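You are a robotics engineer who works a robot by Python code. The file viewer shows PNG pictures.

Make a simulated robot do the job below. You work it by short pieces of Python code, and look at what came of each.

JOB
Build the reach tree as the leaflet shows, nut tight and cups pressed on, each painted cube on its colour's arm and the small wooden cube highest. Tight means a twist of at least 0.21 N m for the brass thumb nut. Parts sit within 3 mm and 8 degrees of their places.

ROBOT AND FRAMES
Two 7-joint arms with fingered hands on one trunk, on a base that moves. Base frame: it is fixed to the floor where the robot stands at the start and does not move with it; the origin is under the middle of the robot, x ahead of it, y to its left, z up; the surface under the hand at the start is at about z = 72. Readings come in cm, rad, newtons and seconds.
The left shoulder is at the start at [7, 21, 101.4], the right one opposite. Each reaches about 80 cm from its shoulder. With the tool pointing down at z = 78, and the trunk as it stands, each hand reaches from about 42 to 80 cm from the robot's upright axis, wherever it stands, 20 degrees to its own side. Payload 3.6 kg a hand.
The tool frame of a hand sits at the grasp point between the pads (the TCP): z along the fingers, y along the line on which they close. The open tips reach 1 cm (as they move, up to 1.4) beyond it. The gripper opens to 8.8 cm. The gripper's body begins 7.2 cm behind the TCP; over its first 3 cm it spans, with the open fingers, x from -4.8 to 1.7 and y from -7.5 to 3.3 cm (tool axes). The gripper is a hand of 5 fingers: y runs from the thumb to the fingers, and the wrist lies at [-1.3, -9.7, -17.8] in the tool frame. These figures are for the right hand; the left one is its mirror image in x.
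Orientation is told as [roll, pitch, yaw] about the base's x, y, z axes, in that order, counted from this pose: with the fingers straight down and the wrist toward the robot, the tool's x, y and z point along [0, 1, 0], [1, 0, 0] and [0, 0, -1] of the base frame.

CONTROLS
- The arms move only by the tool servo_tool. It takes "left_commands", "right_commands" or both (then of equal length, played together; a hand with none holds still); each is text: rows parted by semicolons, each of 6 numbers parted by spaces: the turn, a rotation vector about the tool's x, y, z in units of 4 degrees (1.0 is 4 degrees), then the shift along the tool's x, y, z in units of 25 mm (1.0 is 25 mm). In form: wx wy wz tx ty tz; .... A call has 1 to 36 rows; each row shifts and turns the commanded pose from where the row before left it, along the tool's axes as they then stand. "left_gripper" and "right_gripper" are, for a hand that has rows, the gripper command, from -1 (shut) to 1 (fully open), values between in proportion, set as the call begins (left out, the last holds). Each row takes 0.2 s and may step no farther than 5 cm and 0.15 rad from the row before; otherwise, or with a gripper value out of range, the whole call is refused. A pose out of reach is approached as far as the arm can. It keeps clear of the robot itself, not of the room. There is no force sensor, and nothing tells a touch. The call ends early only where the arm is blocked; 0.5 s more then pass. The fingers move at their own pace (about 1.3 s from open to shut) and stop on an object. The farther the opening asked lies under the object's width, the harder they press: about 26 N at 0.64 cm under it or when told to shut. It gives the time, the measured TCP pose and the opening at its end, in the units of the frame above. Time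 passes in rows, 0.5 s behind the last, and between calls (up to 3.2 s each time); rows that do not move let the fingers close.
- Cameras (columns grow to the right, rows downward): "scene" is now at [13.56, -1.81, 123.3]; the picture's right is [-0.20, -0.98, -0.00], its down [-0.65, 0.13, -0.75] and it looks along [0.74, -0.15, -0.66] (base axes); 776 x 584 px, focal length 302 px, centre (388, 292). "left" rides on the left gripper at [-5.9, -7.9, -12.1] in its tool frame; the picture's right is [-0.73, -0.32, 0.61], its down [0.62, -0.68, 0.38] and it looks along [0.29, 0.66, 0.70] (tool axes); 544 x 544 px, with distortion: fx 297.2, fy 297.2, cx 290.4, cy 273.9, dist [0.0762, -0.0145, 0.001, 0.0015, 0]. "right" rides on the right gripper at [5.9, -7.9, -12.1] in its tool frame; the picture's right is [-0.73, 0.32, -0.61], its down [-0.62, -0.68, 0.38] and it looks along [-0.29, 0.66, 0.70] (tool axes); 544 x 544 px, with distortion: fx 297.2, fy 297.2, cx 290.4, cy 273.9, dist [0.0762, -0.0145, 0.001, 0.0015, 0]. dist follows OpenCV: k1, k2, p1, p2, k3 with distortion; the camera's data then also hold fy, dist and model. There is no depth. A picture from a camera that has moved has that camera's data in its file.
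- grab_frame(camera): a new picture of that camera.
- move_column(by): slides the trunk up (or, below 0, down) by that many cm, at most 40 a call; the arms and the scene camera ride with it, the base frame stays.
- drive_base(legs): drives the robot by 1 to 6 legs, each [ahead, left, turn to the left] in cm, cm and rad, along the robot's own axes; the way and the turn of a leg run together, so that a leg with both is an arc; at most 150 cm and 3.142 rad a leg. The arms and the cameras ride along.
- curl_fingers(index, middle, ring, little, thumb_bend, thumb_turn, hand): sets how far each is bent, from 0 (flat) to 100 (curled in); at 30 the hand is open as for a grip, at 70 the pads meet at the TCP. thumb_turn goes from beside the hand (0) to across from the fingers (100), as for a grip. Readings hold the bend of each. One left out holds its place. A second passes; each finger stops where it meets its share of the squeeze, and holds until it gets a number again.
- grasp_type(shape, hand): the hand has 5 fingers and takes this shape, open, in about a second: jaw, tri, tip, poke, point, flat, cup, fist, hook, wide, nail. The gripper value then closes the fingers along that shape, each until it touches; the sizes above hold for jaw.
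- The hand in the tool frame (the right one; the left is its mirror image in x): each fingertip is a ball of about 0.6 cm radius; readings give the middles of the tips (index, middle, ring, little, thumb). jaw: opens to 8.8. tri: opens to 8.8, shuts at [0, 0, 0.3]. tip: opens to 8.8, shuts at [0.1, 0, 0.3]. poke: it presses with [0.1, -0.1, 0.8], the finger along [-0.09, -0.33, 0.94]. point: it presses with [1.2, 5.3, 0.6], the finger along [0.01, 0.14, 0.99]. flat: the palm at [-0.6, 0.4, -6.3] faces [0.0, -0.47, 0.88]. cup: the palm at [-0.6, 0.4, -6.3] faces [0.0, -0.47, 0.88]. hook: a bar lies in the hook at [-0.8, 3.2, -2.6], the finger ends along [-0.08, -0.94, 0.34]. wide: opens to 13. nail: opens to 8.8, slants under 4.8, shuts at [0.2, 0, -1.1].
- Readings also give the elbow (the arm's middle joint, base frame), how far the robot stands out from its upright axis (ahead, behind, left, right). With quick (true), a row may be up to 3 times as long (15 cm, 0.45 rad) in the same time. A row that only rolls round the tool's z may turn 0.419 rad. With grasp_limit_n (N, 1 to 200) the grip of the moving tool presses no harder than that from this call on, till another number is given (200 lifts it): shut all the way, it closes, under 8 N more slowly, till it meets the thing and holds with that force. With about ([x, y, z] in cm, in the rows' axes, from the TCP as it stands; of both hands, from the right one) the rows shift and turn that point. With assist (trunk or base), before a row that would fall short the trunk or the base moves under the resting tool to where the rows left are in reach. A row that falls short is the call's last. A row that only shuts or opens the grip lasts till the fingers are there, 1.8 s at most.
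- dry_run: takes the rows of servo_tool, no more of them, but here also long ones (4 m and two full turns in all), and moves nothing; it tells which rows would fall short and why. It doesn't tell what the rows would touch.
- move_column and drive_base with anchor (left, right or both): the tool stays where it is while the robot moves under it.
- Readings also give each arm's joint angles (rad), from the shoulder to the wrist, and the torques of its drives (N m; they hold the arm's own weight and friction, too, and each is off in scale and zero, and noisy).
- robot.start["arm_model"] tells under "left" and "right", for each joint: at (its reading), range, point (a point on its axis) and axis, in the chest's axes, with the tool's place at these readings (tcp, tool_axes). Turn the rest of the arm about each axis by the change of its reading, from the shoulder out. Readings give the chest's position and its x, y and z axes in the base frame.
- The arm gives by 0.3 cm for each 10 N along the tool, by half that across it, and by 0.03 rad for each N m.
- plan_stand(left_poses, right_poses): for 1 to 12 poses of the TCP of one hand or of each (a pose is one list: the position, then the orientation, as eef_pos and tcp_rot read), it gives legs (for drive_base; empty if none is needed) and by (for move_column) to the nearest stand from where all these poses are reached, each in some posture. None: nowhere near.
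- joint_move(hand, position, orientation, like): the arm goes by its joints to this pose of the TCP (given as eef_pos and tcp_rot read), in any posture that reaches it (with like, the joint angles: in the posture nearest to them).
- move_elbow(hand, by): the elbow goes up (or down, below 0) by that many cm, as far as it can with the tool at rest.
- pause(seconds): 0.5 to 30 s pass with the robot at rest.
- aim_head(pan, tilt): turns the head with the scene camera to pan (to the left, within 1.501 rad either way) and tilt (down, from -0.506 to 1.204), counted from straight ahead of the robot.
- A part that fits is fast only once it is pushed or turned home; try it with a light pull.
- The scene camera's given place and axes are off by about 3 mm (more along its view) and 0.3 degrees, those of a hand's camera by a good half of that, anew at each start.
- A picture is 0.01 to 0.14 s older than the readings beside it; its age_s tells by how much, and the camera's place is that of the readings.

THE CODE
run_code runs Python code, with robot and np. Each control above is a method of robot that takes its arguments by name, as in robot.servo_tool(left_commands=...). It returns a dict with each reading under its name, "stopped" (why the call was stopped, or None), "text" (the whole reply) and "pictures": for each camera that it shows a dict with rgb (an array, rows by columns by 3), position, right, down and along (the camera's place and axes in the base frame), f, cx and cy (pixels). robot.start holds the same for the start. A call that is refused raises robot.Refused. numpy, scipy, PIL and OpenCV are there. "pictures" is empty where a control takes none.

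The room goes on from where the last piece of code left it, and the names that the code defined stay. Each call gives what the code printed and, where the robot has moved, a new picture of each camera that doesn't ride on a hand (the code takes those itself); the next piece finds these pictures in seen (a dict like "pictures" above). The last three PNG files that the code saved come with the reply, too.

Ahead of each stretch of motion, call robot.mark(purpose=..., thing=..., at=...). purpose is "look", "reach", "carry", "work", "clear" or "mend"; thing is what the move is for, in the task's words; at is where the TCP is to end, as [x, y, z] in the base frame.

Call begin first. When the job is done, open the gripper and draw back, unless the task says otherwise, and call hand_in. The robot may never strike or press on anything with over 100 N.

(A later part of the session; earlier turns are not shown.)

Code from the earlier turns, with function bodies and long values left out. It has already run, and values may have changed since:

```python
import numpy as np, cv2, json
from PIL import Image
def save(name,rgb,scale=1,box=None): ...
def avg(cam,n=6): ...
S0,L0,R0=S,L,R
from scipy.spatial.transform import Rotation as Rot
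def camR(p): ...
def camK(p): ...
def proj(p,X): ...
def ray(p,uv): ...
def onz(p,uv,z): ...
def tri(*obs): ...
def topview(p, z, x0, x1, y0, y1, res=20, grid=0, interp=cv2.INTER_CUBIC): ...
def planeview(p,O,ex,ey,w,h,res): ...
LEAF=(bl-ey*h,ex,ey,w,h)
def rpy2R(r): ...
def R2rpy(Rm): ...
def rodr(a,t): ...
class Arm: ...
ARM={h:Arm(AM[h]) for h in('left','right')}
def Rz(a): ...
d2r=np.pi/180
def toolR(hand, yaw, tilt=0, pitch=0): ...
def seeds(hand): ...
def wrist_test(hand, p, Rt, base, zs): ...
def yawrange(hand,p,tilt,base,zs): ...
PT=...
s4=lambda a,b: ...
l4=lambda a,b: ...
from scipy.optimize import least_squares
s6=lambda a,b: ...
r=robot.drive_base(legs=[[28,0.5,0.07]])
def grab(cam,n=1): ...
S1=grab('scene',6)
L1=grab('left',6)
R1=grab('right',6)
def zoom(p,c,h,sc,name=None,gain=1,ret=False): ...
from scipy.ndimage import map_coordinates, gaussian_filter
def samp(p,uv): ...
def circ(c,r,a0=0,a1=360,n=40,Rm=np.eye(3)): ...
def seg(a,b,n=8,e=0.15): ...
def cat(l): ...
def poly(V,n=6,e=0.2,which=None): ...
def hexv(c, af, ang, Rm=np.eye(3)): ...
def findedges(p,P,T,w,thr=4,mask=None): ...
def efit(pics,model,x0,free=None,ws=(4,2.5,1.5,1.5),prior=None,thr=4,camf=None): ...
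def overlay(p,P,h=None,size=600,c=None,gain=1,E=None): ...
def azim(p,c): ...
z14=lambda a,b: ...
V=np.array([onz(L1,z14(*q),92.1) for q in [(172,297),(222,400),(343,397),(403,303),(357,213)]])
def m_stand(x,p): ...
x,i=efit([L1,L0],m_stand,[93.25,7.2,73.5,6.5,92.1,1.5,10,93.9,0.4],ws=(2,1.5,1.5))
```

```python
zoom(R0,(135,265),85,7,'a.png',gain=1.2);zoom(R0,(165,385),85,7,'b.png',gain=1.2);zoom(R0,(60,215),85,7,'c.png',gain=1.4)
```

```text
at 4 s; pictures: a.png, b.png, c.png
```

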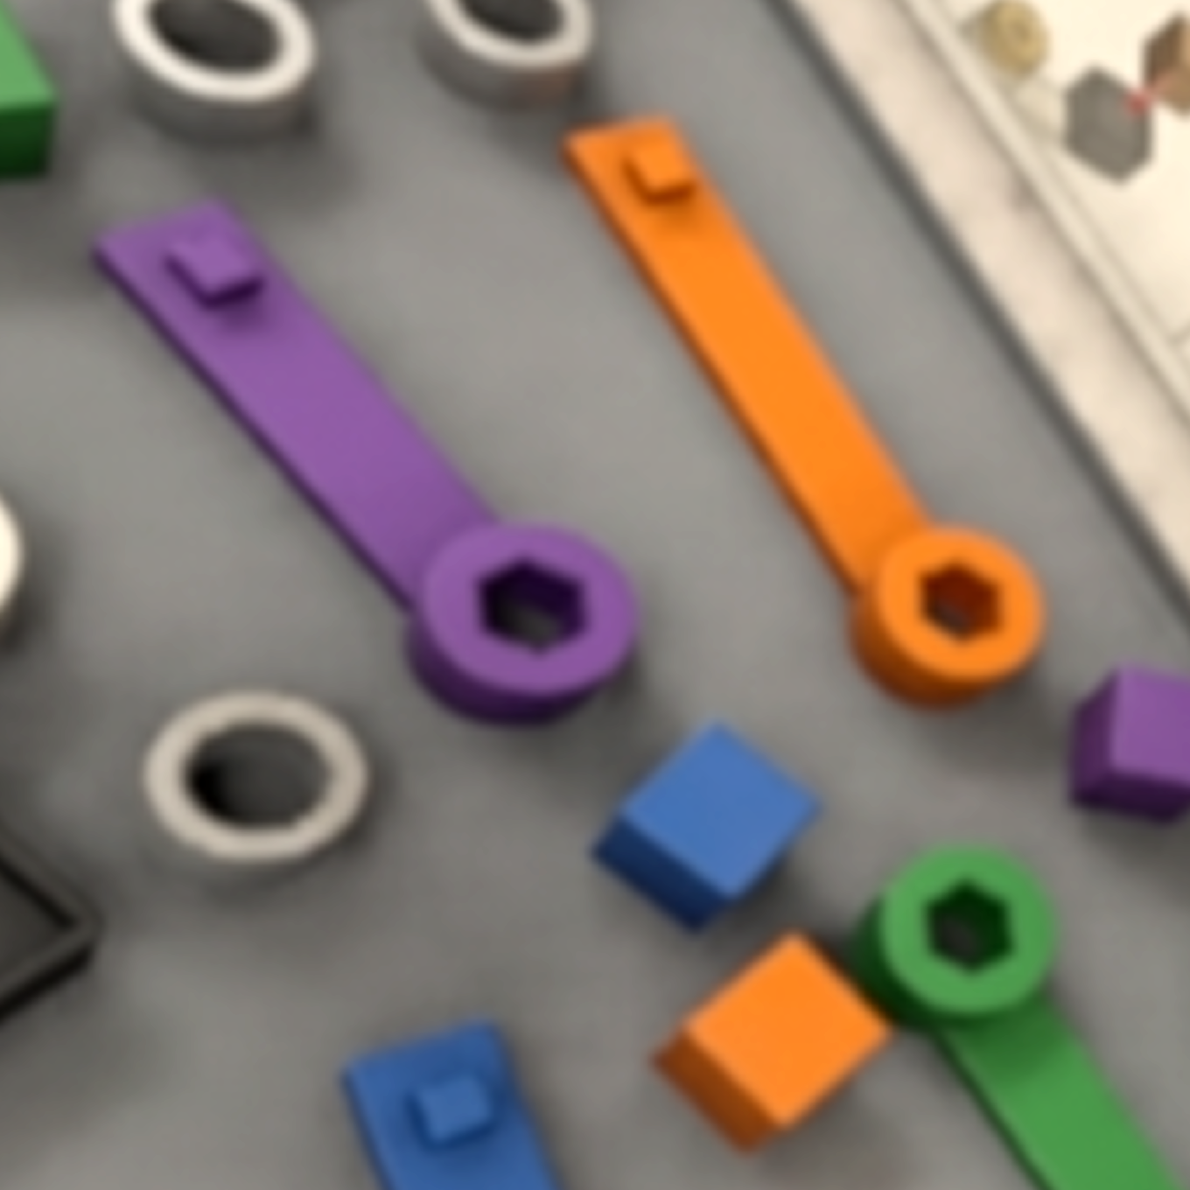

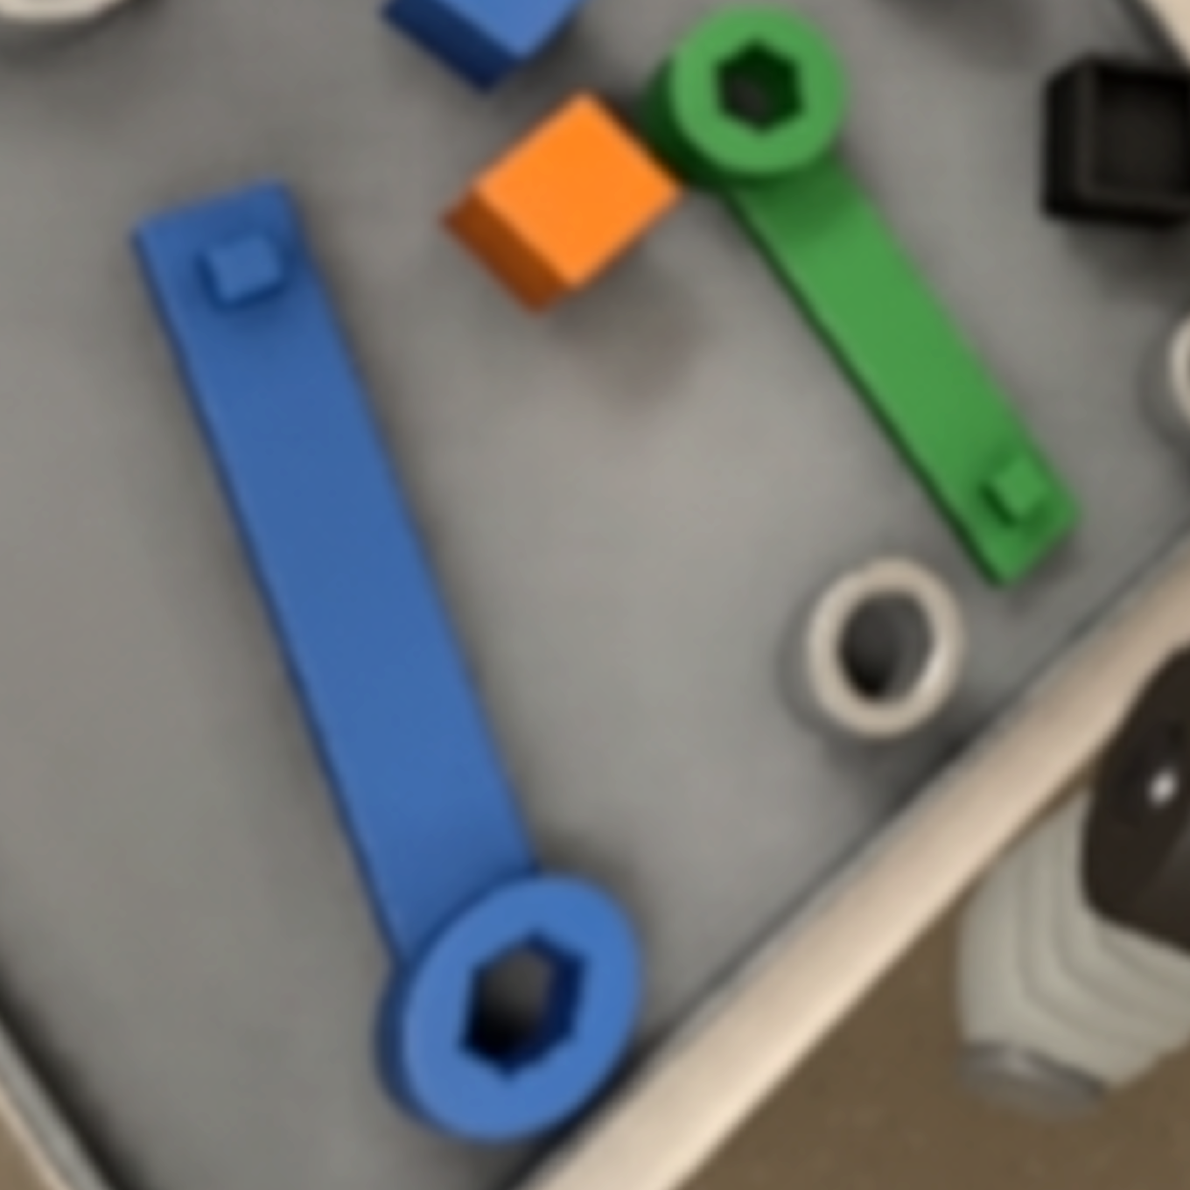

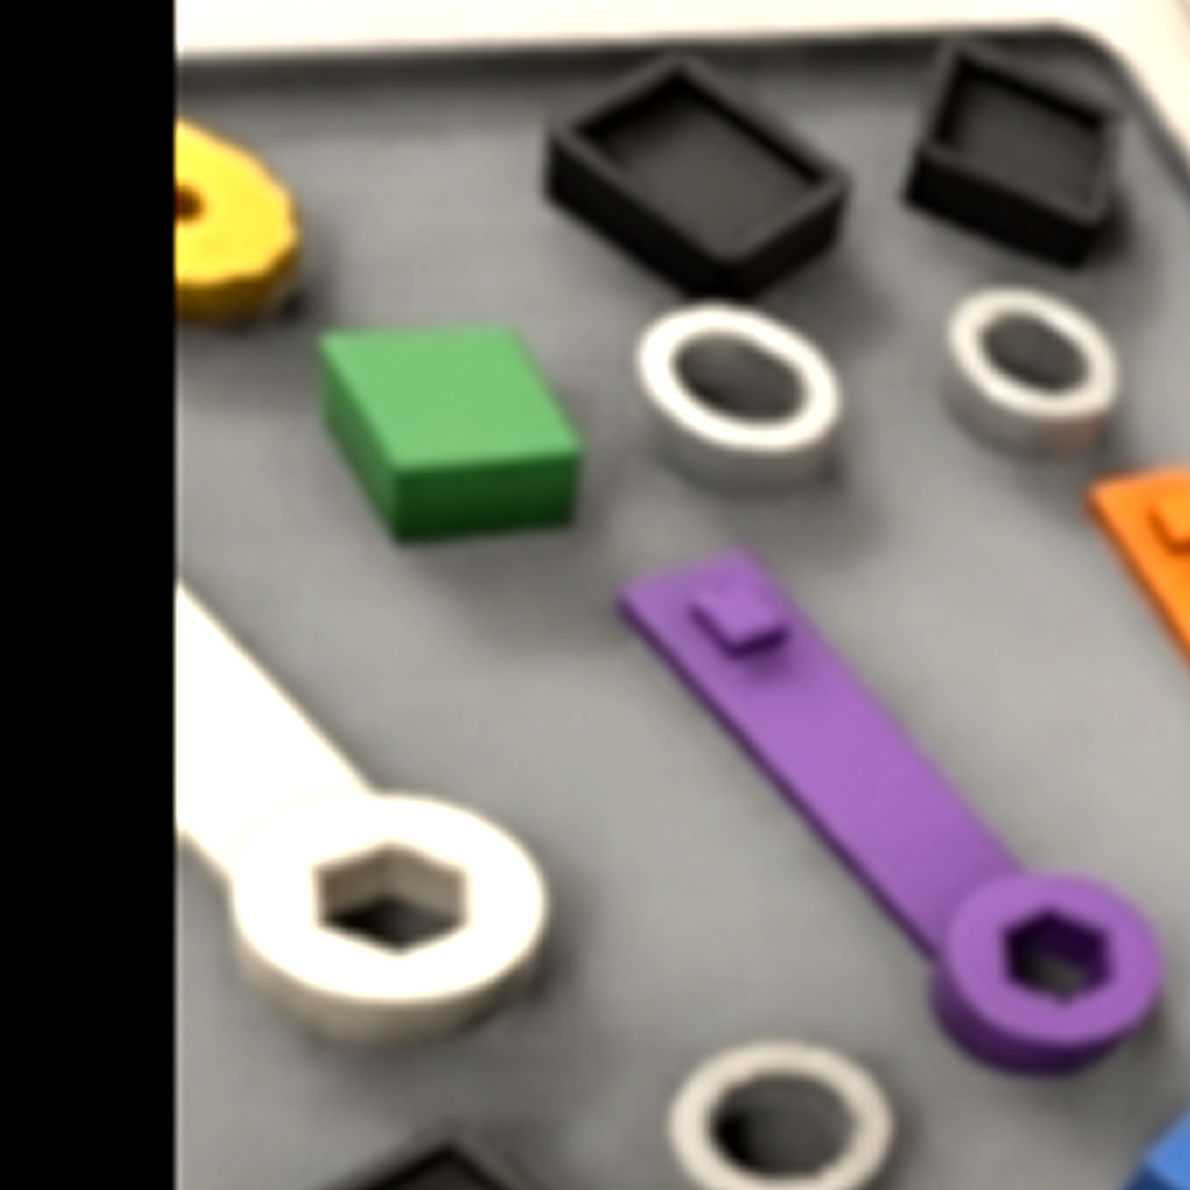

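```python
def corr(p,d):
    q=dict(p);Rm=camR(p);q['position']=p['position']+np.asarray(d[:3])@Rm
    Rn=Rot.from_rotvec(np.radians(d[3:6])).as_matrix()@Rm
    q['right'],q['down'],q['along']=Rn
    if 'sm' not in p: samp(p,np.zeros((1,2)))
    q['sm']=p['sm'];return q
for p,n in((S0,'scene'),(S1,'scene'),(L0,'left'),(L1,'left'),(R0,'right'),(R1,'right')):p['cam']=n
DIM=dict(R=1.7,H=1.8,af=1.66,hexo=30,w=2.2,t=0.6,s=1.0,sh=0.5,ov=1.3)
def arm_edges(c,Rm,L,D,p,stud=True,az=None):
    # c: centre of hub's underside; Rm: x along the bar
    c=np.asarray(c,float);W=lambda *v:c+Rm@np.array(v,float)
    cl=Rm.T@(p['position']-c);a=np.degrees(np.arctan2(cl[1],cl[0])) if az is None else az
    e=[circ(W(0,0,D['H']),D['R'],0,360,36,Rm),poly(hexv(W(0,0,D['H']),D['af'],D['hexo'],Rm),4,.25)]
    t=np.linspace(a-70,a+70,14);t=t[np.abs((t+180)%360-180)>48]
    for u in t: e.append(circ(c,D['R'],u,u,1,Rm))
    w=D['w']/2;E=L+D['ov'];x0=D['R']+(1.8 if cl[0]<0 else 0.3)
    for sg in(1,-1):
        z=0 if cl[1]*sg>w else D['t']
        e.append(seg(W(x0,sg*w,z),W(E,sg*w,z),14,.05))
    z=0 if cl[0]>E else D['t'];e.append(seg(W(E,-w,z),W(E,w,z),5))
    if stud:
        s=D['s']/2;z=D['t']+D['sh']
        e.append(poly([W(L-s,-s,z),W(L+s,-s,z),W(L+s,s,z),W(L-s,s,z)],3,.3))
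    return cat(e)
names=['blue','orange','green','purple','white']
init=dict(blue=(42.8,-37.9,56.5,12.8),orange=(63.1,-28.3,69,11),green=(57.2,-32.4,246,9.8),purple=(57.3,-22.8,75,8.2),white=(52.2,-15.8,79,6.8))
keys=['R','H','af','hexo','w','t','s','sh','ov']
class M_:pass
def m_all(x,p):
    D=dict(zip(keys,x[:9]));zf=x[9]
    out=[]
    for i,n in enumerate(names):
        cx,cy,th,L=x[16+4*i:20+4*i]
        out.append(arm_edges((cx,cy,zf),Rz(th*d2r),L,D,p['fix'],az=(azim(p['fix'],init[n][:2]+(0,))-init[n][2])))
    return cat(out)
for p in(S0,S1,R0):p['fix']=dict(position=p['position'].copy())
x0=np.r_[[DIM[k] for k in keys],72.3,np.zeros(6),np.ravel([init[n] for n in names])]
cf=lambda x,p:corr(p,x[10:16]) if p['cam']=='scene' else p
x1,i=efit([R0],m_all,x0,free=list(range(16,36)),camf=cf,ws=(4,3,2));print(x1[16:].round(2),i['sd'])
pr=lambda x:np.r_[x[10:13]/0.3*.5,x[13:16]/0.3*.5,(x[9]-72.3)/0.2]
x2,i=efit([S0,S1],m_all,x1,free=list(range(10,16)),camf=cf,ws=(4,3,2),prior=pr);print(x2[10:16].round(2),i['sd'])
x3,i=efit([R0,S0,S1],m_all,x2,camf=cf,ws=(2,1.5,1.2),prior=pr);print(dict(zip(keys,x3[:9].round(2))),x3[9:16].round(2),x3[16:].reshape(5,4).round(2),i,sep='\n')
save('a.png',overlay(R0,m_all(x3,R0)[0],size=1300));save('b.png',overlay(cf(x3,S1),m_all(x3,S1)[0],size=1300))
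```

```text
code12:13: RuntimeWarning: invalid value encountered in divide
  return a+(b-a)*s,np.tile((b-a)/np.linalg.norm(b-a),(n,1))
[ 42.79 -37.92  56.31  12.57  62.87 -28.45  66.27  11.15  57.1  -32.53
 248.98   9.55  57.41 -22.82  73.91   8.11  52.13 -15.87  75.71  -3.21] 0.18
[ 0.16  0.2   0.47  0.1  -0.27 -0.07] 0.24
{'R': np.float64(1.69), 'H': np.float64(1.83), 'af': np.float64(1.63), 'hexo': np.float64(29.47), 'w': np.float64(2.19), 't': np.float64(0.65), 's': np.float64(0.88), 'sh': np.float64(0.66), 'ov': np.float64(1.39)}
[72.31  0.2   0.14  0.46  0.13 -0.25 -0.09]
[[ 42.78 -37.92  56.28  12.49]
 [ 62.85 -28.44  66.46  11.01]
 [ 57.09 -32.52 248.92   9.47]
 [ 57.4  -22.82  73.97   8.  ]
 [ 52.12 -15.88  74.76  -3.34]]
{'n': 1606, 'sd': np.float64(0.19), 'se': array([0.002, 0.009, 0.004, 0.688, 0.009, 0.016, 0.008, 0.014, 0.009,
       0.014, 0.046, 0.039, 0.022, 0.029, 0.037, 0.022, 0.004, 0.005,
       0.031, 0.01 , 0.008, 0.005, 0.056, 0.011, 0.007, 0.005, 0.052,
       0.011, 0.007, 0.004, 0.056, 0.011, 0.006, 0.005, 0.316, 0.017])}
at 4 s; pictures: a.png, b.png
```

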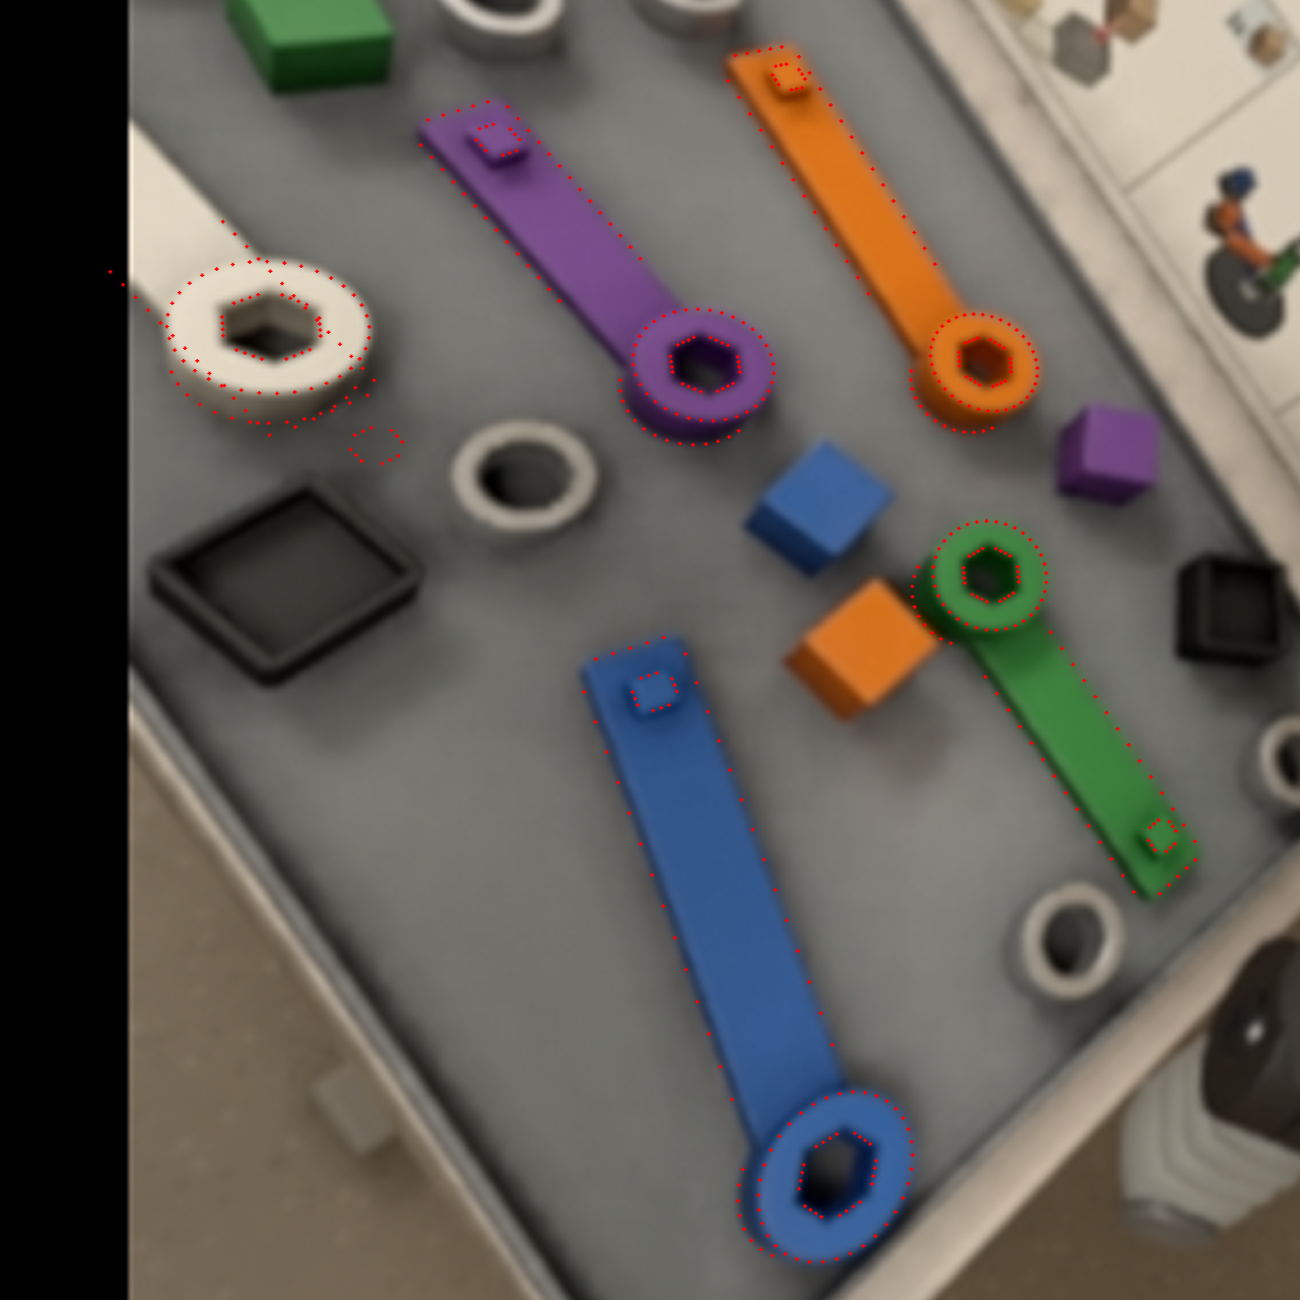

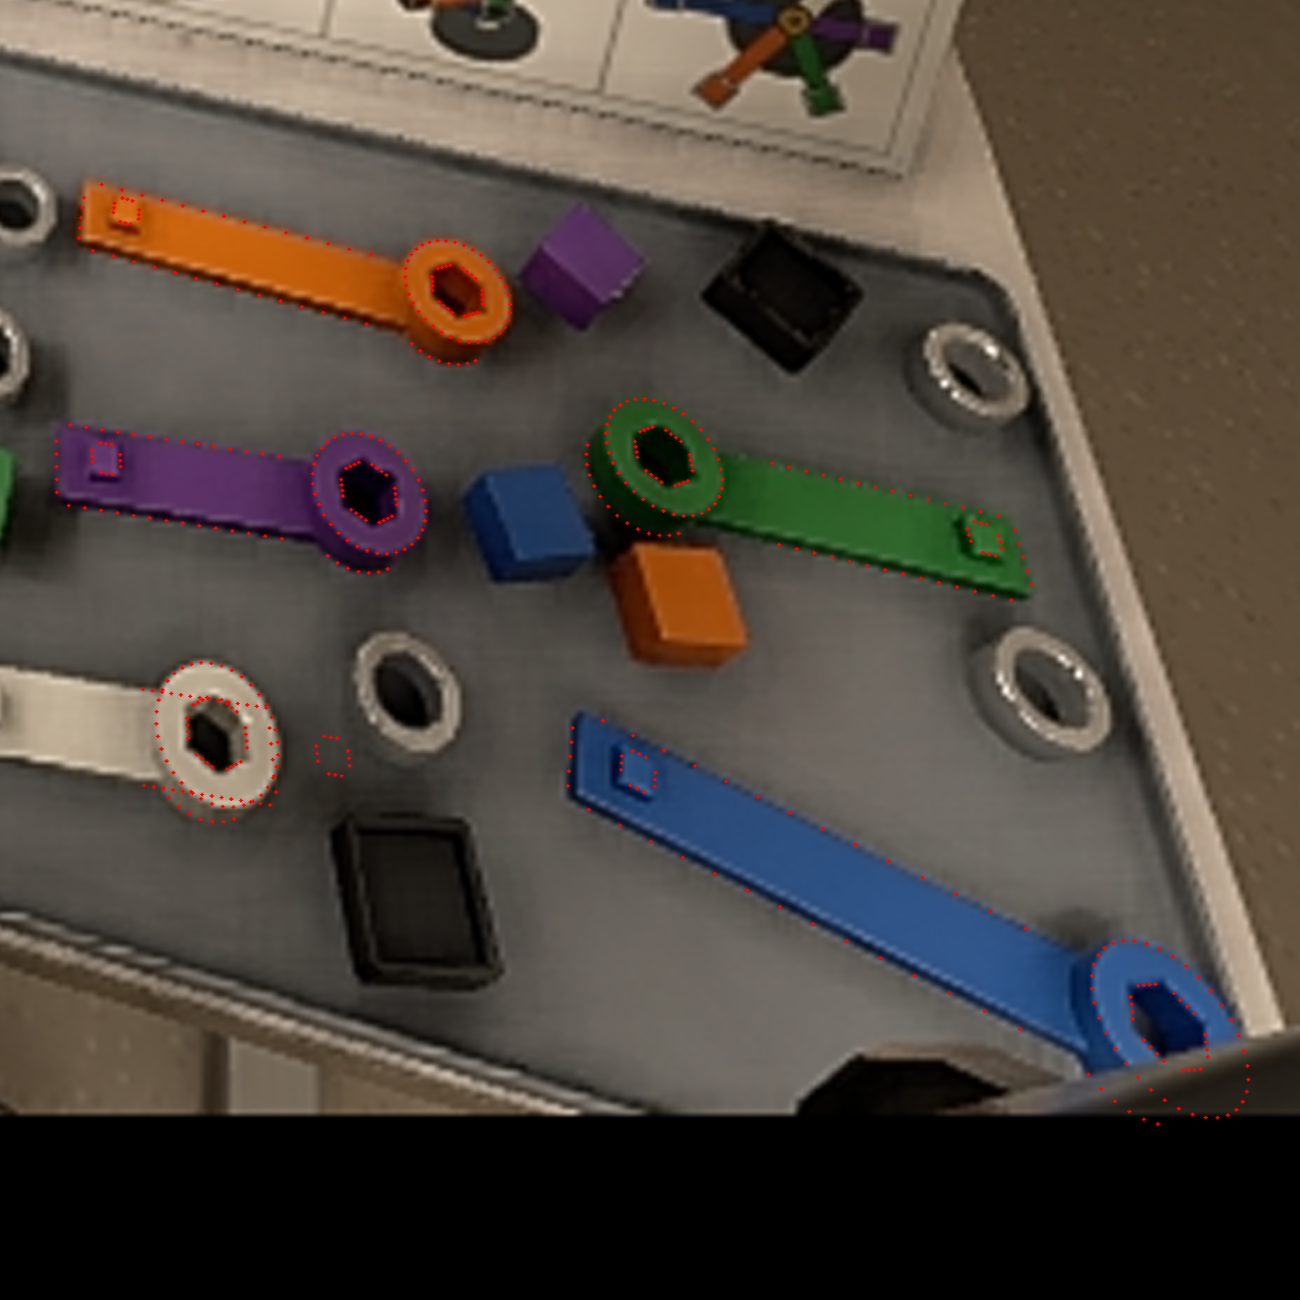

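```python
import warnings;warnings.filterwarnings('ignore')
CAL=dict(scene=x3[10:16].copy(),left=np.zeros(6),right=np.zeros(6))
def C(p): return corr(p,CAL[p['cam']])
def grab(cam,n=1):
    ps=[robot.grab_frame(camera=cam)['pictures'][cam] for _ in range(n)]
    p=dict(ps[-1]);p['cam']=cam
    if n>1: p['rgb']=np.mean([q['rgb'].astype(float) for q in ps],0).round().astype(np.uint8)
    return p
ZF=72.3
DIM=dict(R=1.7,H=1.8,af=1.64,hexo=30,w=2.2,t=0.6,s=0.9,sh=0.65,ov=1.4)
LEN=dict(blue=12.5,orange=11,green=9.5,purple=8,white=6.5)
ARMS={n:x3[16+4*i:19+4*i].copy() for i,n in enumerate(names)}
tray=[C(S0),C(S1),C(R0),C(L0)]
def vis(p,c,m=8):
    uv=proj(p,np.asarray(c,float));H,W=p['rgb'].shape[:2];return m<uv[0]<W-m and m<uv[1]<H-m
x,i=efit(tray[:3],lambda x,p:arm_edges((x[0],x[1],ZF),Rz(x[2]*d2r),x[3],DIM,p,az=azim(p,(52,-16,0))-75),[52.12,-15.88,75,6.5],ws=(2,1.5));print('white',x.round(2),i);ARMS['white']=x[:3]
def ring_edges(c,Rm,ro,ri,h,p,az=None,bottom=True):
    c=np.asarray(c,float);cl=Rm.T@(p['position']-c);a=np.degrees(np.arctan2(cl[1],cl[0])) if az is None else az
    e=[circ(c+Rm[:,2]*h,ro,0,360,36,Rm),circ(c+Rm[:,2]*h,ri,0,360,24,Rm)]
    if bottom:e.append(circ(c,ro,a-60,a+60,12,Rm))
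    return cat(e)
SP={}
for k in ['s1','s2','s3','s4','s5']:
    c=PT[k];ps=[p for p in tray if vis(p,c+(73,))]
    m=lambda x,p:ring_edges((x[0],x[1],ZF),np.eye(3),x[2],x[3],x[4],p,az=azim(p,c+(0,)))
    x,i=efit(ps,m,[c[0],c[1],1.45,1.0,1.9],free=[0,1],ws=(4,3));x,i=efit(ps,m,x,ws=(2,1.5,1.2));print(k,x.round(2),i);SP[k]=x
def box_edges(c,Rm,a,h,p,cl=None,inner=None,n=5,bottom=True):
    c=np.asarray(c,float);cl=Rm.T@(p['position']-c) if cl is None else cl
    sq=lambda a,z:[c+Rm@np.array([sx*a/2,sy*a/2,z]) for sx,sy in((1,-1),(1,1),(-1,1),(-1,-1))]
    e=[poly(sq(a,h),n)]
    if inner:e.append(poly(sq(inner,h),n))
    w=[i for i,d in enumerate((cl[0],cl[1],-cl[0],-cl[1])) if d>0.25*abs(cl[2])]
    if w and bottom:e.append(poly(sq(a,0),n,which=w))
    return cat(e)
save('a.png',topview(C(S1),74.0,40,80,-50,0,25,2));save('b.png',topview(C(R0),74.0,40,80,-50,0,25,2))
```

```text
white [ 52.13 -15.88  74.32   6.5 ] {'n': 301, 'sd': np.float64(0.24), 'se': array([0.004, 0.004, 0.083, 0.014])}
s1 [ 67.9  -14.39   1.46   0.91   1.58] {'n': 234, 'sd': np.float64(0.3), 'se': array([0.014, 0.008, 0.007, 0.009, 0.021])}
s2 [ 63.29 -12.08   1.45   0.94   1.57] {'n': 191, 'sd': np.float64(0.25), 'se': array([0.013, 0.007, 0.007, 0.008, 0.02 ])}
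s3 [ 52.39 -21.82   1.44   0.94   1.57] {'n': 206, 'sd': np.float64(0.19), 'se': array([0.005, 0.004, 0.003, 0.004, 0.013])}
s4 [ 49.84 -40.36   1.46   0.93   1.61] {'n': 216, 'sd': np.float64(0.19), 'se': array([0.005, 0.007, 0.004, 0.005, 0.014])}
s5 [ 58.13 -44.28   1.47   0.9    1.58] {'n': 214, 'sd': np.float64(0.2), 'se': array([0.008, 0.009, 0.005, 0.007, 0.015])}
at 4 s; pictures: a.png, b.png
```

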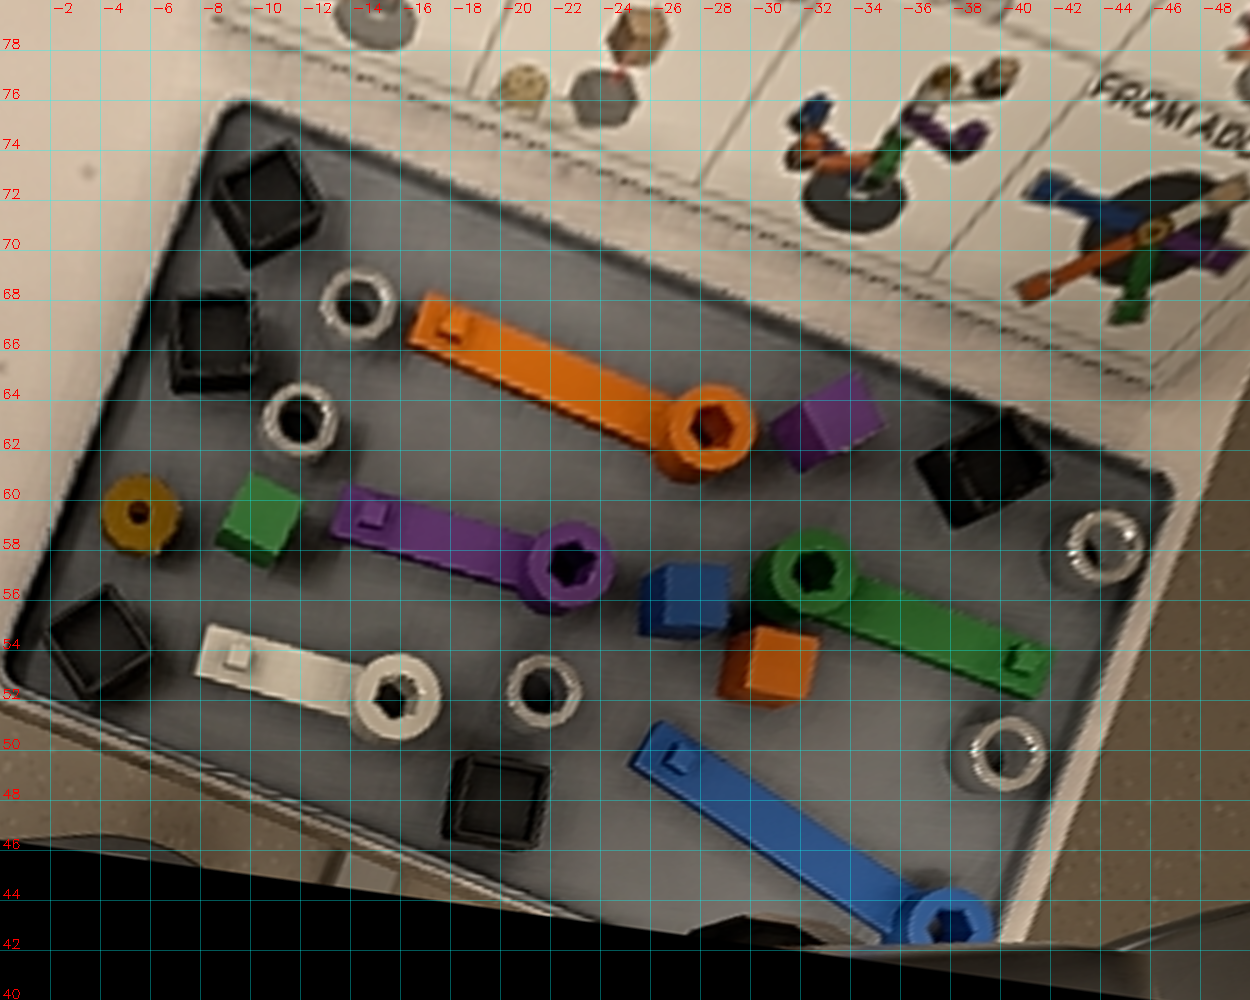

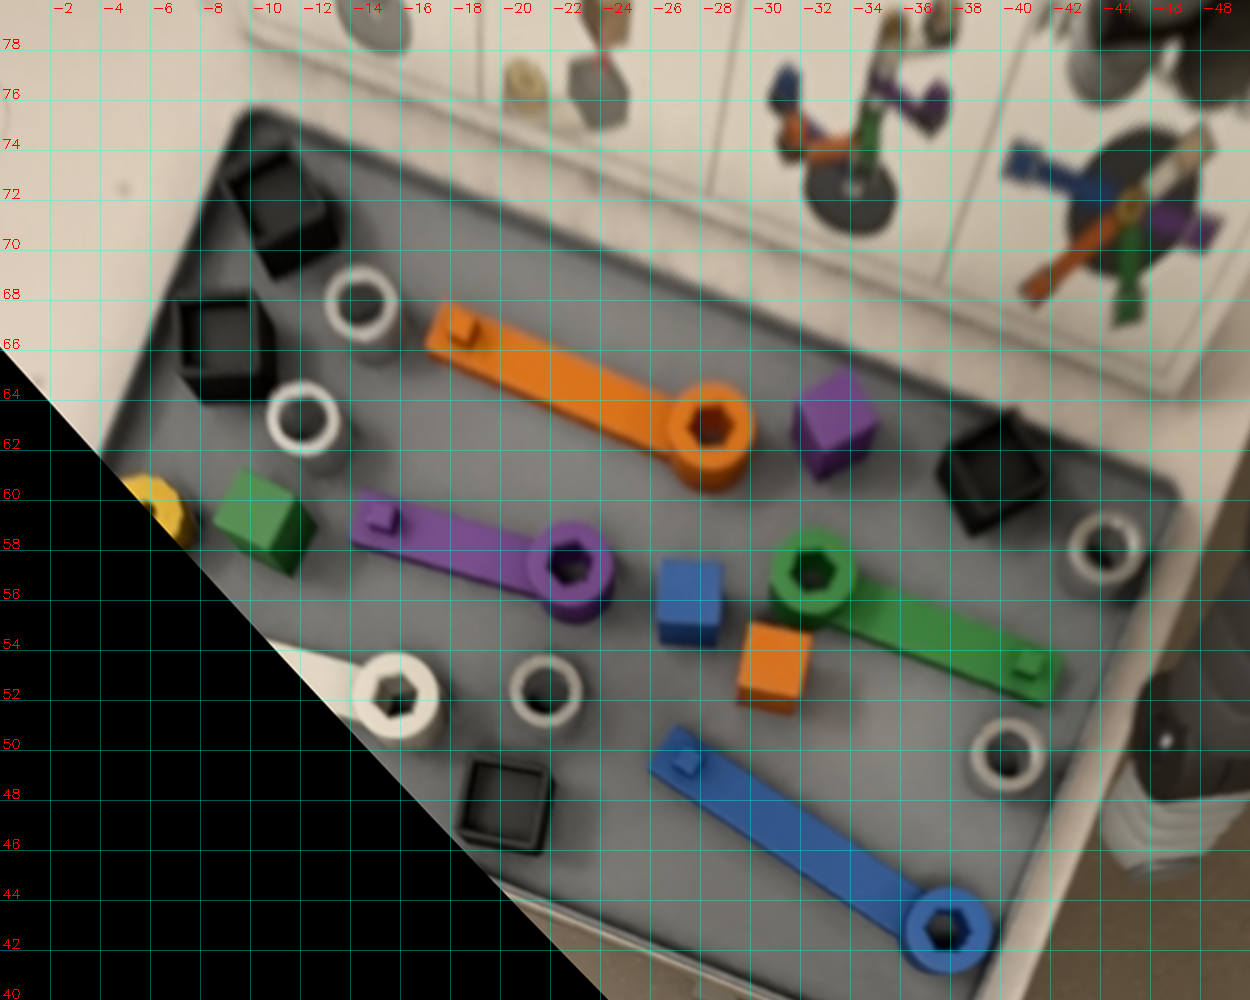

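```python
CUP={};CUBE={}
for k,c in dict(c1=(72,-10.9,30),c2=(66.5,-8.6,2),c3=(54.4,-4,35),c4=(47.9,-20,-7),c5=(61.3,-39.7,33)).items():
    ps=[p for p in tray if vis(p,c[:2]+(73,),14)]
    m=lambda x,p:box_edges((x[0],x[1],ZF),Rz(x[2]*d2r),x[3],x[4],p,cl=Rz(c[2]*d2r).T@(p['position']-np.array(c[:2]+(72,))),inner=x[5])
    x,i=efit(ps,m,list(c)+[3.4,1.7,2.8],free=[0,1,2],ws=(3,2));x,i=efit(ps,m,x,ws=(1.5,1.2));print(k,len(ps),x.round(2),i);CUP[k]=x
for k,c in dict(green=(59.3,-10.3,-25),blue=(56,-27.5,0),orange=(53.5,-30.9,-10),purple=(63.1,-33.3,30)).items():
    ps=[p for p in tray if vis(p,c[:2]+(73,),14)]
    m=lambda x,p:box_edges((x[0],x[1],ZF),Rz(x[2]*d2r),x[3],x[4],p,cl=Rz(c[2]*d2r).T@(p['position']-np.array(c[:2]+(72,))))
    x,i=efit(ps,m,list(c)+[2.4,2.4],free=[0,1,2],ws=(3,2));x,i=efit(ps,m,x,ws=(1.5,1.2));print(k,len(ps),x.round(2),i);CUBE[k]=x
c=(76.2,14.7,0);ps=[C(S0),C(S1),C(L0),C(L1)]
m=lambda x,p:box_edges((x[0],x[1],72),Rz(x[2]*d2r),x[3],x[4],p,cl=Rz(c[2]*d2r).T@(p['position']-np.array(c[:2]+(72,))))
x,i=efit(ps,m,list(c)+[2.5,2.5],free=[0,1,2],ws=(4,3,2));x,i=efit(ps,m,x,ws=(1.5,1.2));print('wood',x.round(2),i);CUBE['wood']=x
c=(59.2,-5.6);ps=[C(S0),C(S1),C(L0)]
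m=lambda x,p:ring_edges((x[0],x[1],ZF),np.eye(3),x[2],x[3],x[4],p,az=azim(p,c+(0,)))
x,i=efit(ps,m,[c[0],c[1],1.55,.4,1.1],free=[0,1],ws=(4,3));x,i=efit(ps,m,x,ws=(2,1.5,1.2));print('nut',x.round(2),i);NUT=x
O,ex,ey,w,h=LEAF
im=planeview(R1,O+ey*12-ex*3,ex,ey,46,20,30);save('a.png',im)
save('b.png',np.hstack([overlay(p,m(x,p)[0],size=450) for p in ps]))
```

```text
c1 4 [ 71.97 -10.99  27.83   3.41   1.69   2.79] {'n': 147, 'sd': np.float64(0.28), 'se': array([0.015, 0.009, 0.493, 0.018, 0.023, 0.021])}
c2 4 [66.35 -8.72  2.88  3.36  1.82  2.82] {'n': 144, 'sd': np.float64(0.43), 'se': array([0.019, 0.011, 0.795, 0.026, 0.033, 0.027])}
c3 2 [54.39 -3.94 32.23  3.34  1.72  2.93] {'n': 86, 'sd': np.float64(0.35), 'se': array([0.028, 0.016, 0.94 , 0.03 , 0.063, 0.047])}
c4 3 [ 47.95 -20.08 -11.21   3.39   1.77   2.88] {'n': 117, 'sd': np.float64(0.26), 'se': array([0.009, 0.006, 0.406, 0.015, 0.025, 0.012])}
c5 3 [ 61.55 -39.96  29.69   3.43   1.68   2.69] {'n': 115, 'sd': np.float64(0.28), 'se': array([0.025, 0.02 , 0.68 , 0.03 , 0.038, 0.036])}
green 3 [ 59.28 -10.46 -27.06   2.46   2.33] {'n': 80, 'sd': np.float64(0.18), 'se': array([0.009, 0.007, 0.43 , 0.01 , 0.016])}
blue 3 [ 56.04 -27.57  -2.44   2.48   2.33] {'n': 80, 'sd': np.float64(0.18), 'se': array([0.009, 0.008, 0.478, 0.01 , 0.02 ])}
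orange 3 [ 53.35 -30.93 -11.38   2.51   2.34] {'n': 85, 'sd': np.float64(0.16), 'se': array([0.007, 0.007, 0.401, 0.008, 0.017])}
purple 3 [ 63.22 -33.38  29.29   2.51   2.31] {'n': 83, 'sd': np.float64(0.15), 'se': array([0.009, 0.008, 0.52 , 0.01 , 0.015])}
wood [76.26 14.49 -5.86  2.47  2.46] {'n': 98, 'sd': np.float64(0.38), 'se': array([0.019, 0.021, 1.214, 0.028, 0.051])}
nut [59.41 -5.69  1.5   0.33  1.59] {'n': 168, 'sd': np.float64(0.41), 'se': array([0.024, 0.014, 0.013, 0.017, 0.047])}
at 4 s; pictures: a.png, b.png
```

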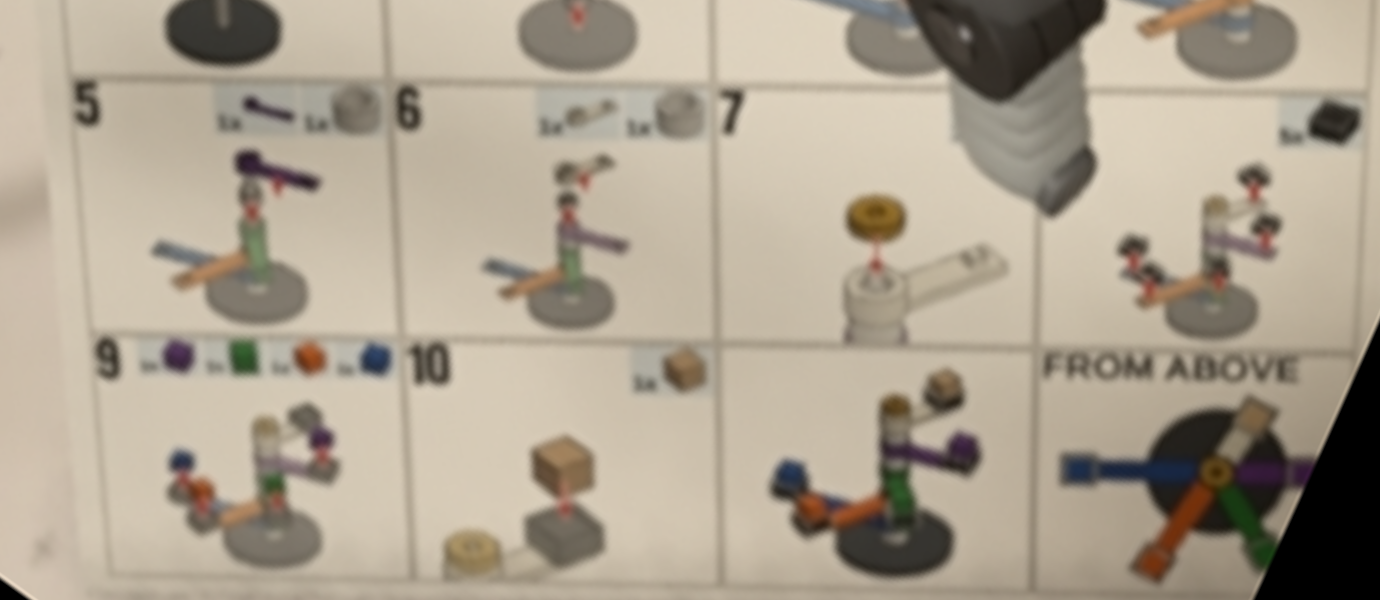

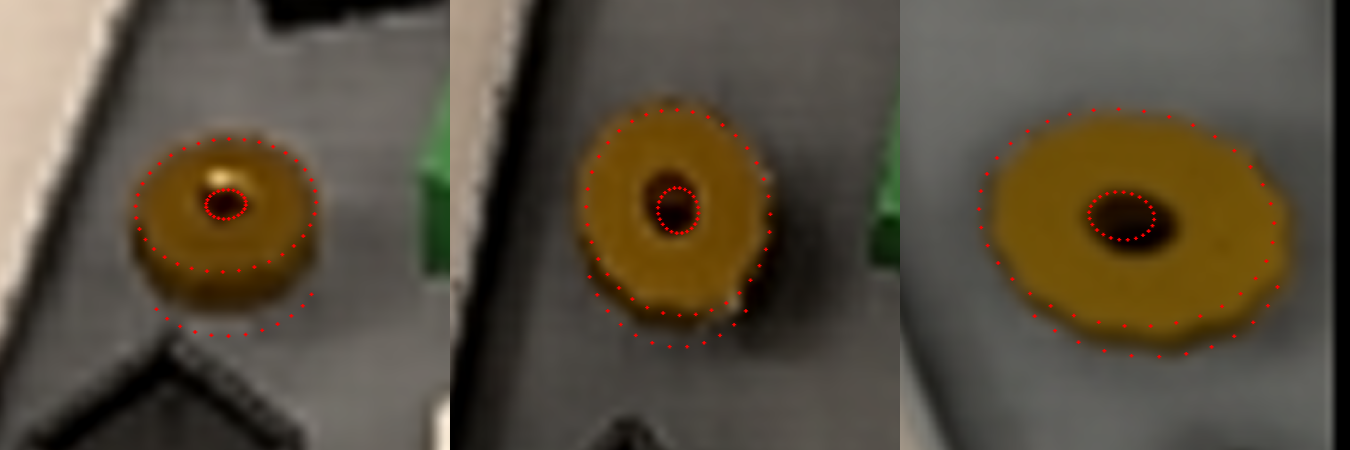

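```python
robot.mark(purpose='reach',thing='first spacer',at=[63.3,-12.1,74])
r=robot.grasp_type(shape='tip',hand='left');ST=r
print({k:v for k,v in r.items() if k.startswith('left')})
d=robot.dry_run(left_commands='0 0 5 2 -4 2');print(d['text']);print(d.keys())
Sx=grab('scene',2);Lx=grab('left',2)
zoom(Sx,(262,185),70,7,'a.png',gain=1.8);zoom(Lx,(272,330),200,2.5,'b.png',gain=1.8)
```

```text
{'left_eef_pos': [83.83, 10.92, 111.57], 'left_tcp_rot': [0.0, 0.001, 0.07], 'left_opening': 8.71, 'left_shape': 'tip', 'left_bend': [30.0, 90.0, 93.0, 92.0, 33.0, 97.0], 'left_fingertips': [[-0.05, 4.84, 0.18], [0.74, -0.25, -3.58], [2.09, -0.6, -4.37], [3.09, -0.83, -4.67], [0.01, -5.06, 0.09]], 'left_joint angles': [2.073, 0.461, -1.67, 1.604, 1.435, -1.414, 1.161], 'left_joint torques': [13.72, -0.48, 5.27, -2.72, -0.38, 0.23, -0.03], 'left_elbow': [57.92, 35.61, 124.85]}
every row is in reach
left fingertips at the last pose, as now bent (base frame): [[78.1, 13.7, 106.4], [73.4, 16.1, 110.2], [73.4, 17.4, 111.0], [73.5, 18.4, 111.3], [68.6, 16.6, 106.5]]
dict_keys(['stopped', 'text', 'every row is in reach', 'left fingertips at the last pose, as now bent (base frame)', 'pictures'])
at 5 s; pictures: scene, a.png, b.png
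```

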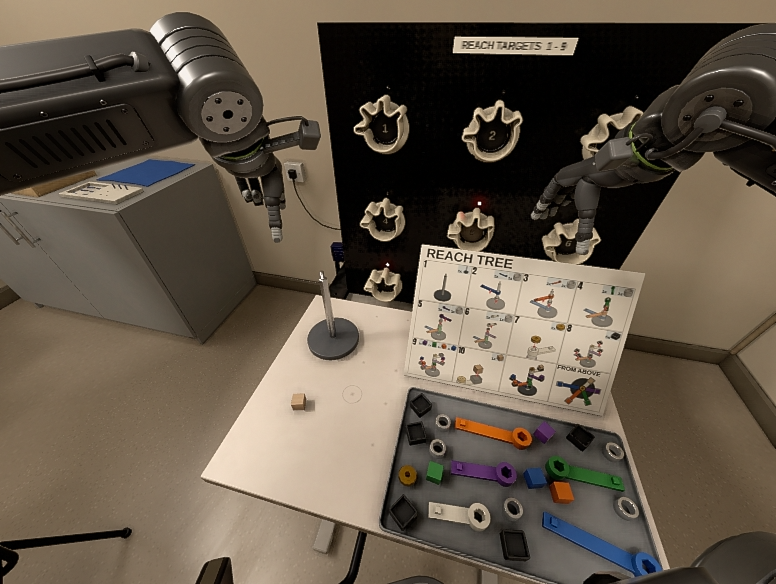

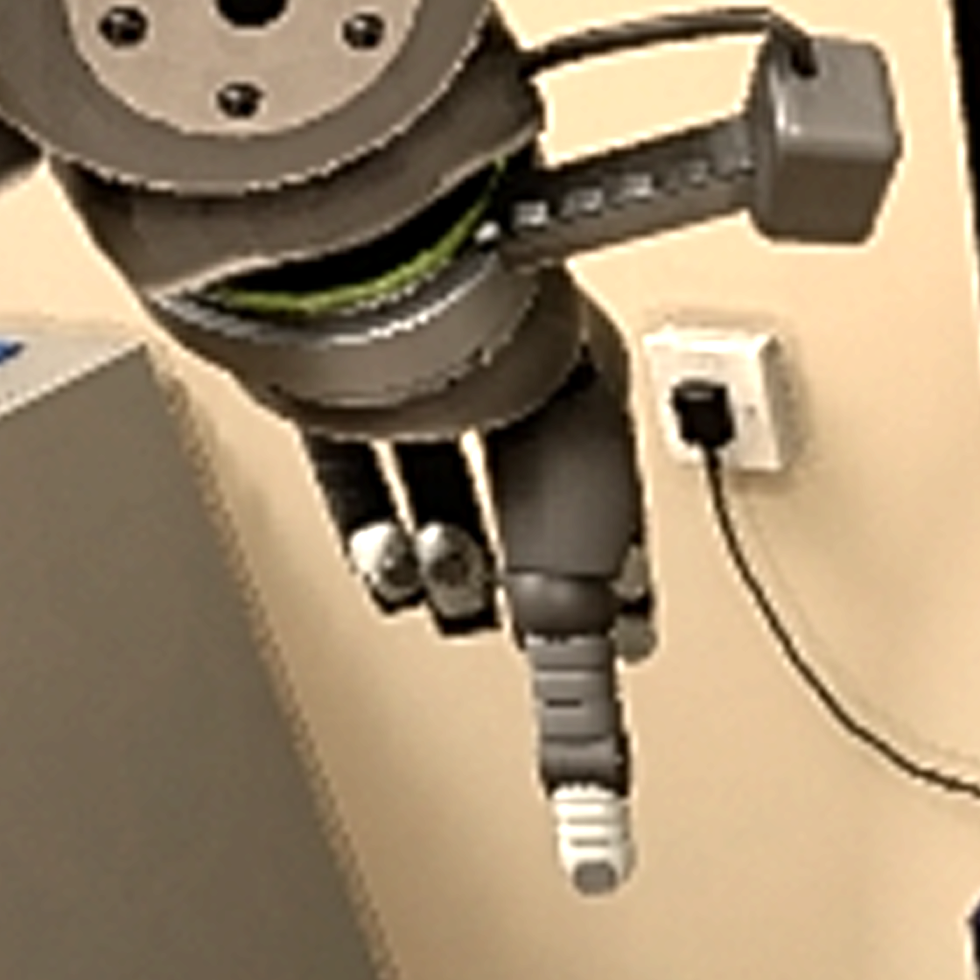

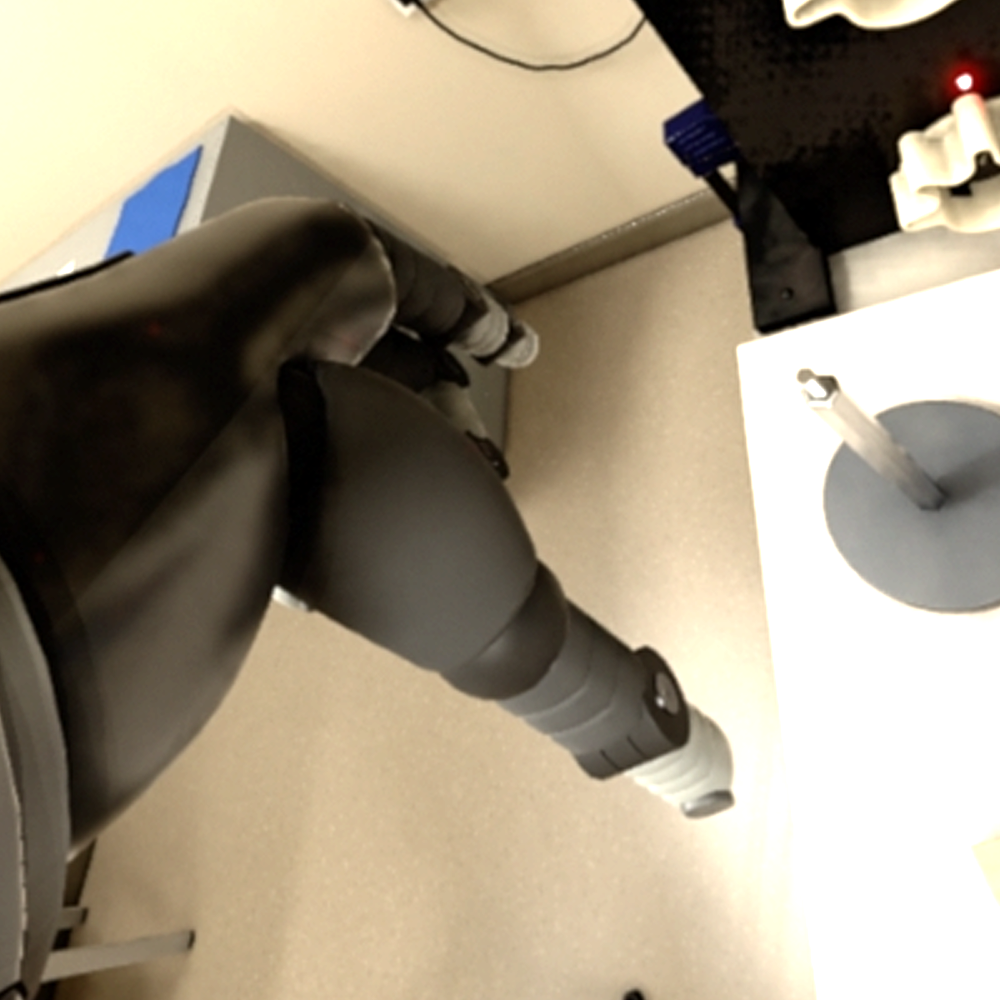

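```python
CAMT={'left':np.array([-5.9,-7.9,-12.1]),'right':np.array([5.9,-7.9,-12.1])}
g=robot.grab_frame(camera='left');print(g['text'][:600])
for st,p,h in((robot.start,L0,'left'),(robot.start,R0,'right'),(ST,Lx,'left'),(ST,L1,'left'),(ST,R1,'right')):
    Rt=rpy2R(st[h+'_tcp_rot']);t=np.array(st[h+'_eef_pos'])
    print(h,t,p['position'],(Rt.T@(p['position']-t)).round(3),(camR(p)@Rt).round(4).tolist())
    a=ARM[h];tt,RR,_,_=a.fk(st[h+'_joint angles']);Cx=np.array(st['chest axes']).T
    print('   fk',(Cx@tt+st['chest position']).round(2),R2rpy(Cx@RR).round(4))
print(np.abs(Lx['rgb'].astype(float)-L1['rgb'])[200:400,380:].mean())
```

```text
taken
left [ 56.65   5.53 101.62] [ 48.52  -0.43 113.58] [ -5.948  -8.13  -11.966] [[-0.7262, -0.3243, 0.6062], [0.6237, -0.6818, 0.3823], [0.2893, 0.6557, 0.6974]]
   fk [ 56.33   5.64 101.62] [-0.0001 -0.0014 -0.0008]
right [ 46.05 -33.3  101.22] [ 38.14 -27.55 113.42] [  5.762  -7.91  -12.194] [[-0.7258, 0.3235, -0.6071], [-0.6239, -0.6813, 0.3828], [-0.2898, 0.6566, 0.6964]]
   fk [ 45.81 -33.32 101.37] [-0.0024 -0.0023  0.0009]
left [ 83.83  10.92 111.57] [ 76.2    4.3  123.66] [ -6.07   -8.086 -12.082] [[-0.7236, -0.3249, 0.609], [0.6263, -0.6799, 0.3815], [0.2901, 0.6574, 0.6954]]
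   fk [ 83.55  10.86 111.66] [ 0.0003 -0.0002  0.0682]
left [ 83.83  10.92 111.57] [ 76.37   4.21 123.61] [ -6.172  -7.923 -12.032] [[-0.7227, -0.3277, 0.6085], [0.6273, -0.6807, 0.3785], [0.2902, 0.6552, 0.6975]]
   fk [ 83.55  10.86 111.66] [ 0.0003 -0.0002  0.0682]
right [ 75.95 -28.78 111.28] [ 67.85 -23.52 123.32] [  5.822  -7.76  -12.005] [[-0.7255, 0.3234, -0.6075], [-0.624, -0.6815, 0.3824], [-0.2904, 0.6565, 0.6962]]
   fk [ 75.64 -28.75 111.42] [ 0.0013 -0.0014  0.0678]
5.1727032520325205
at 5 s; pictures: none, as the robot has not moved
```

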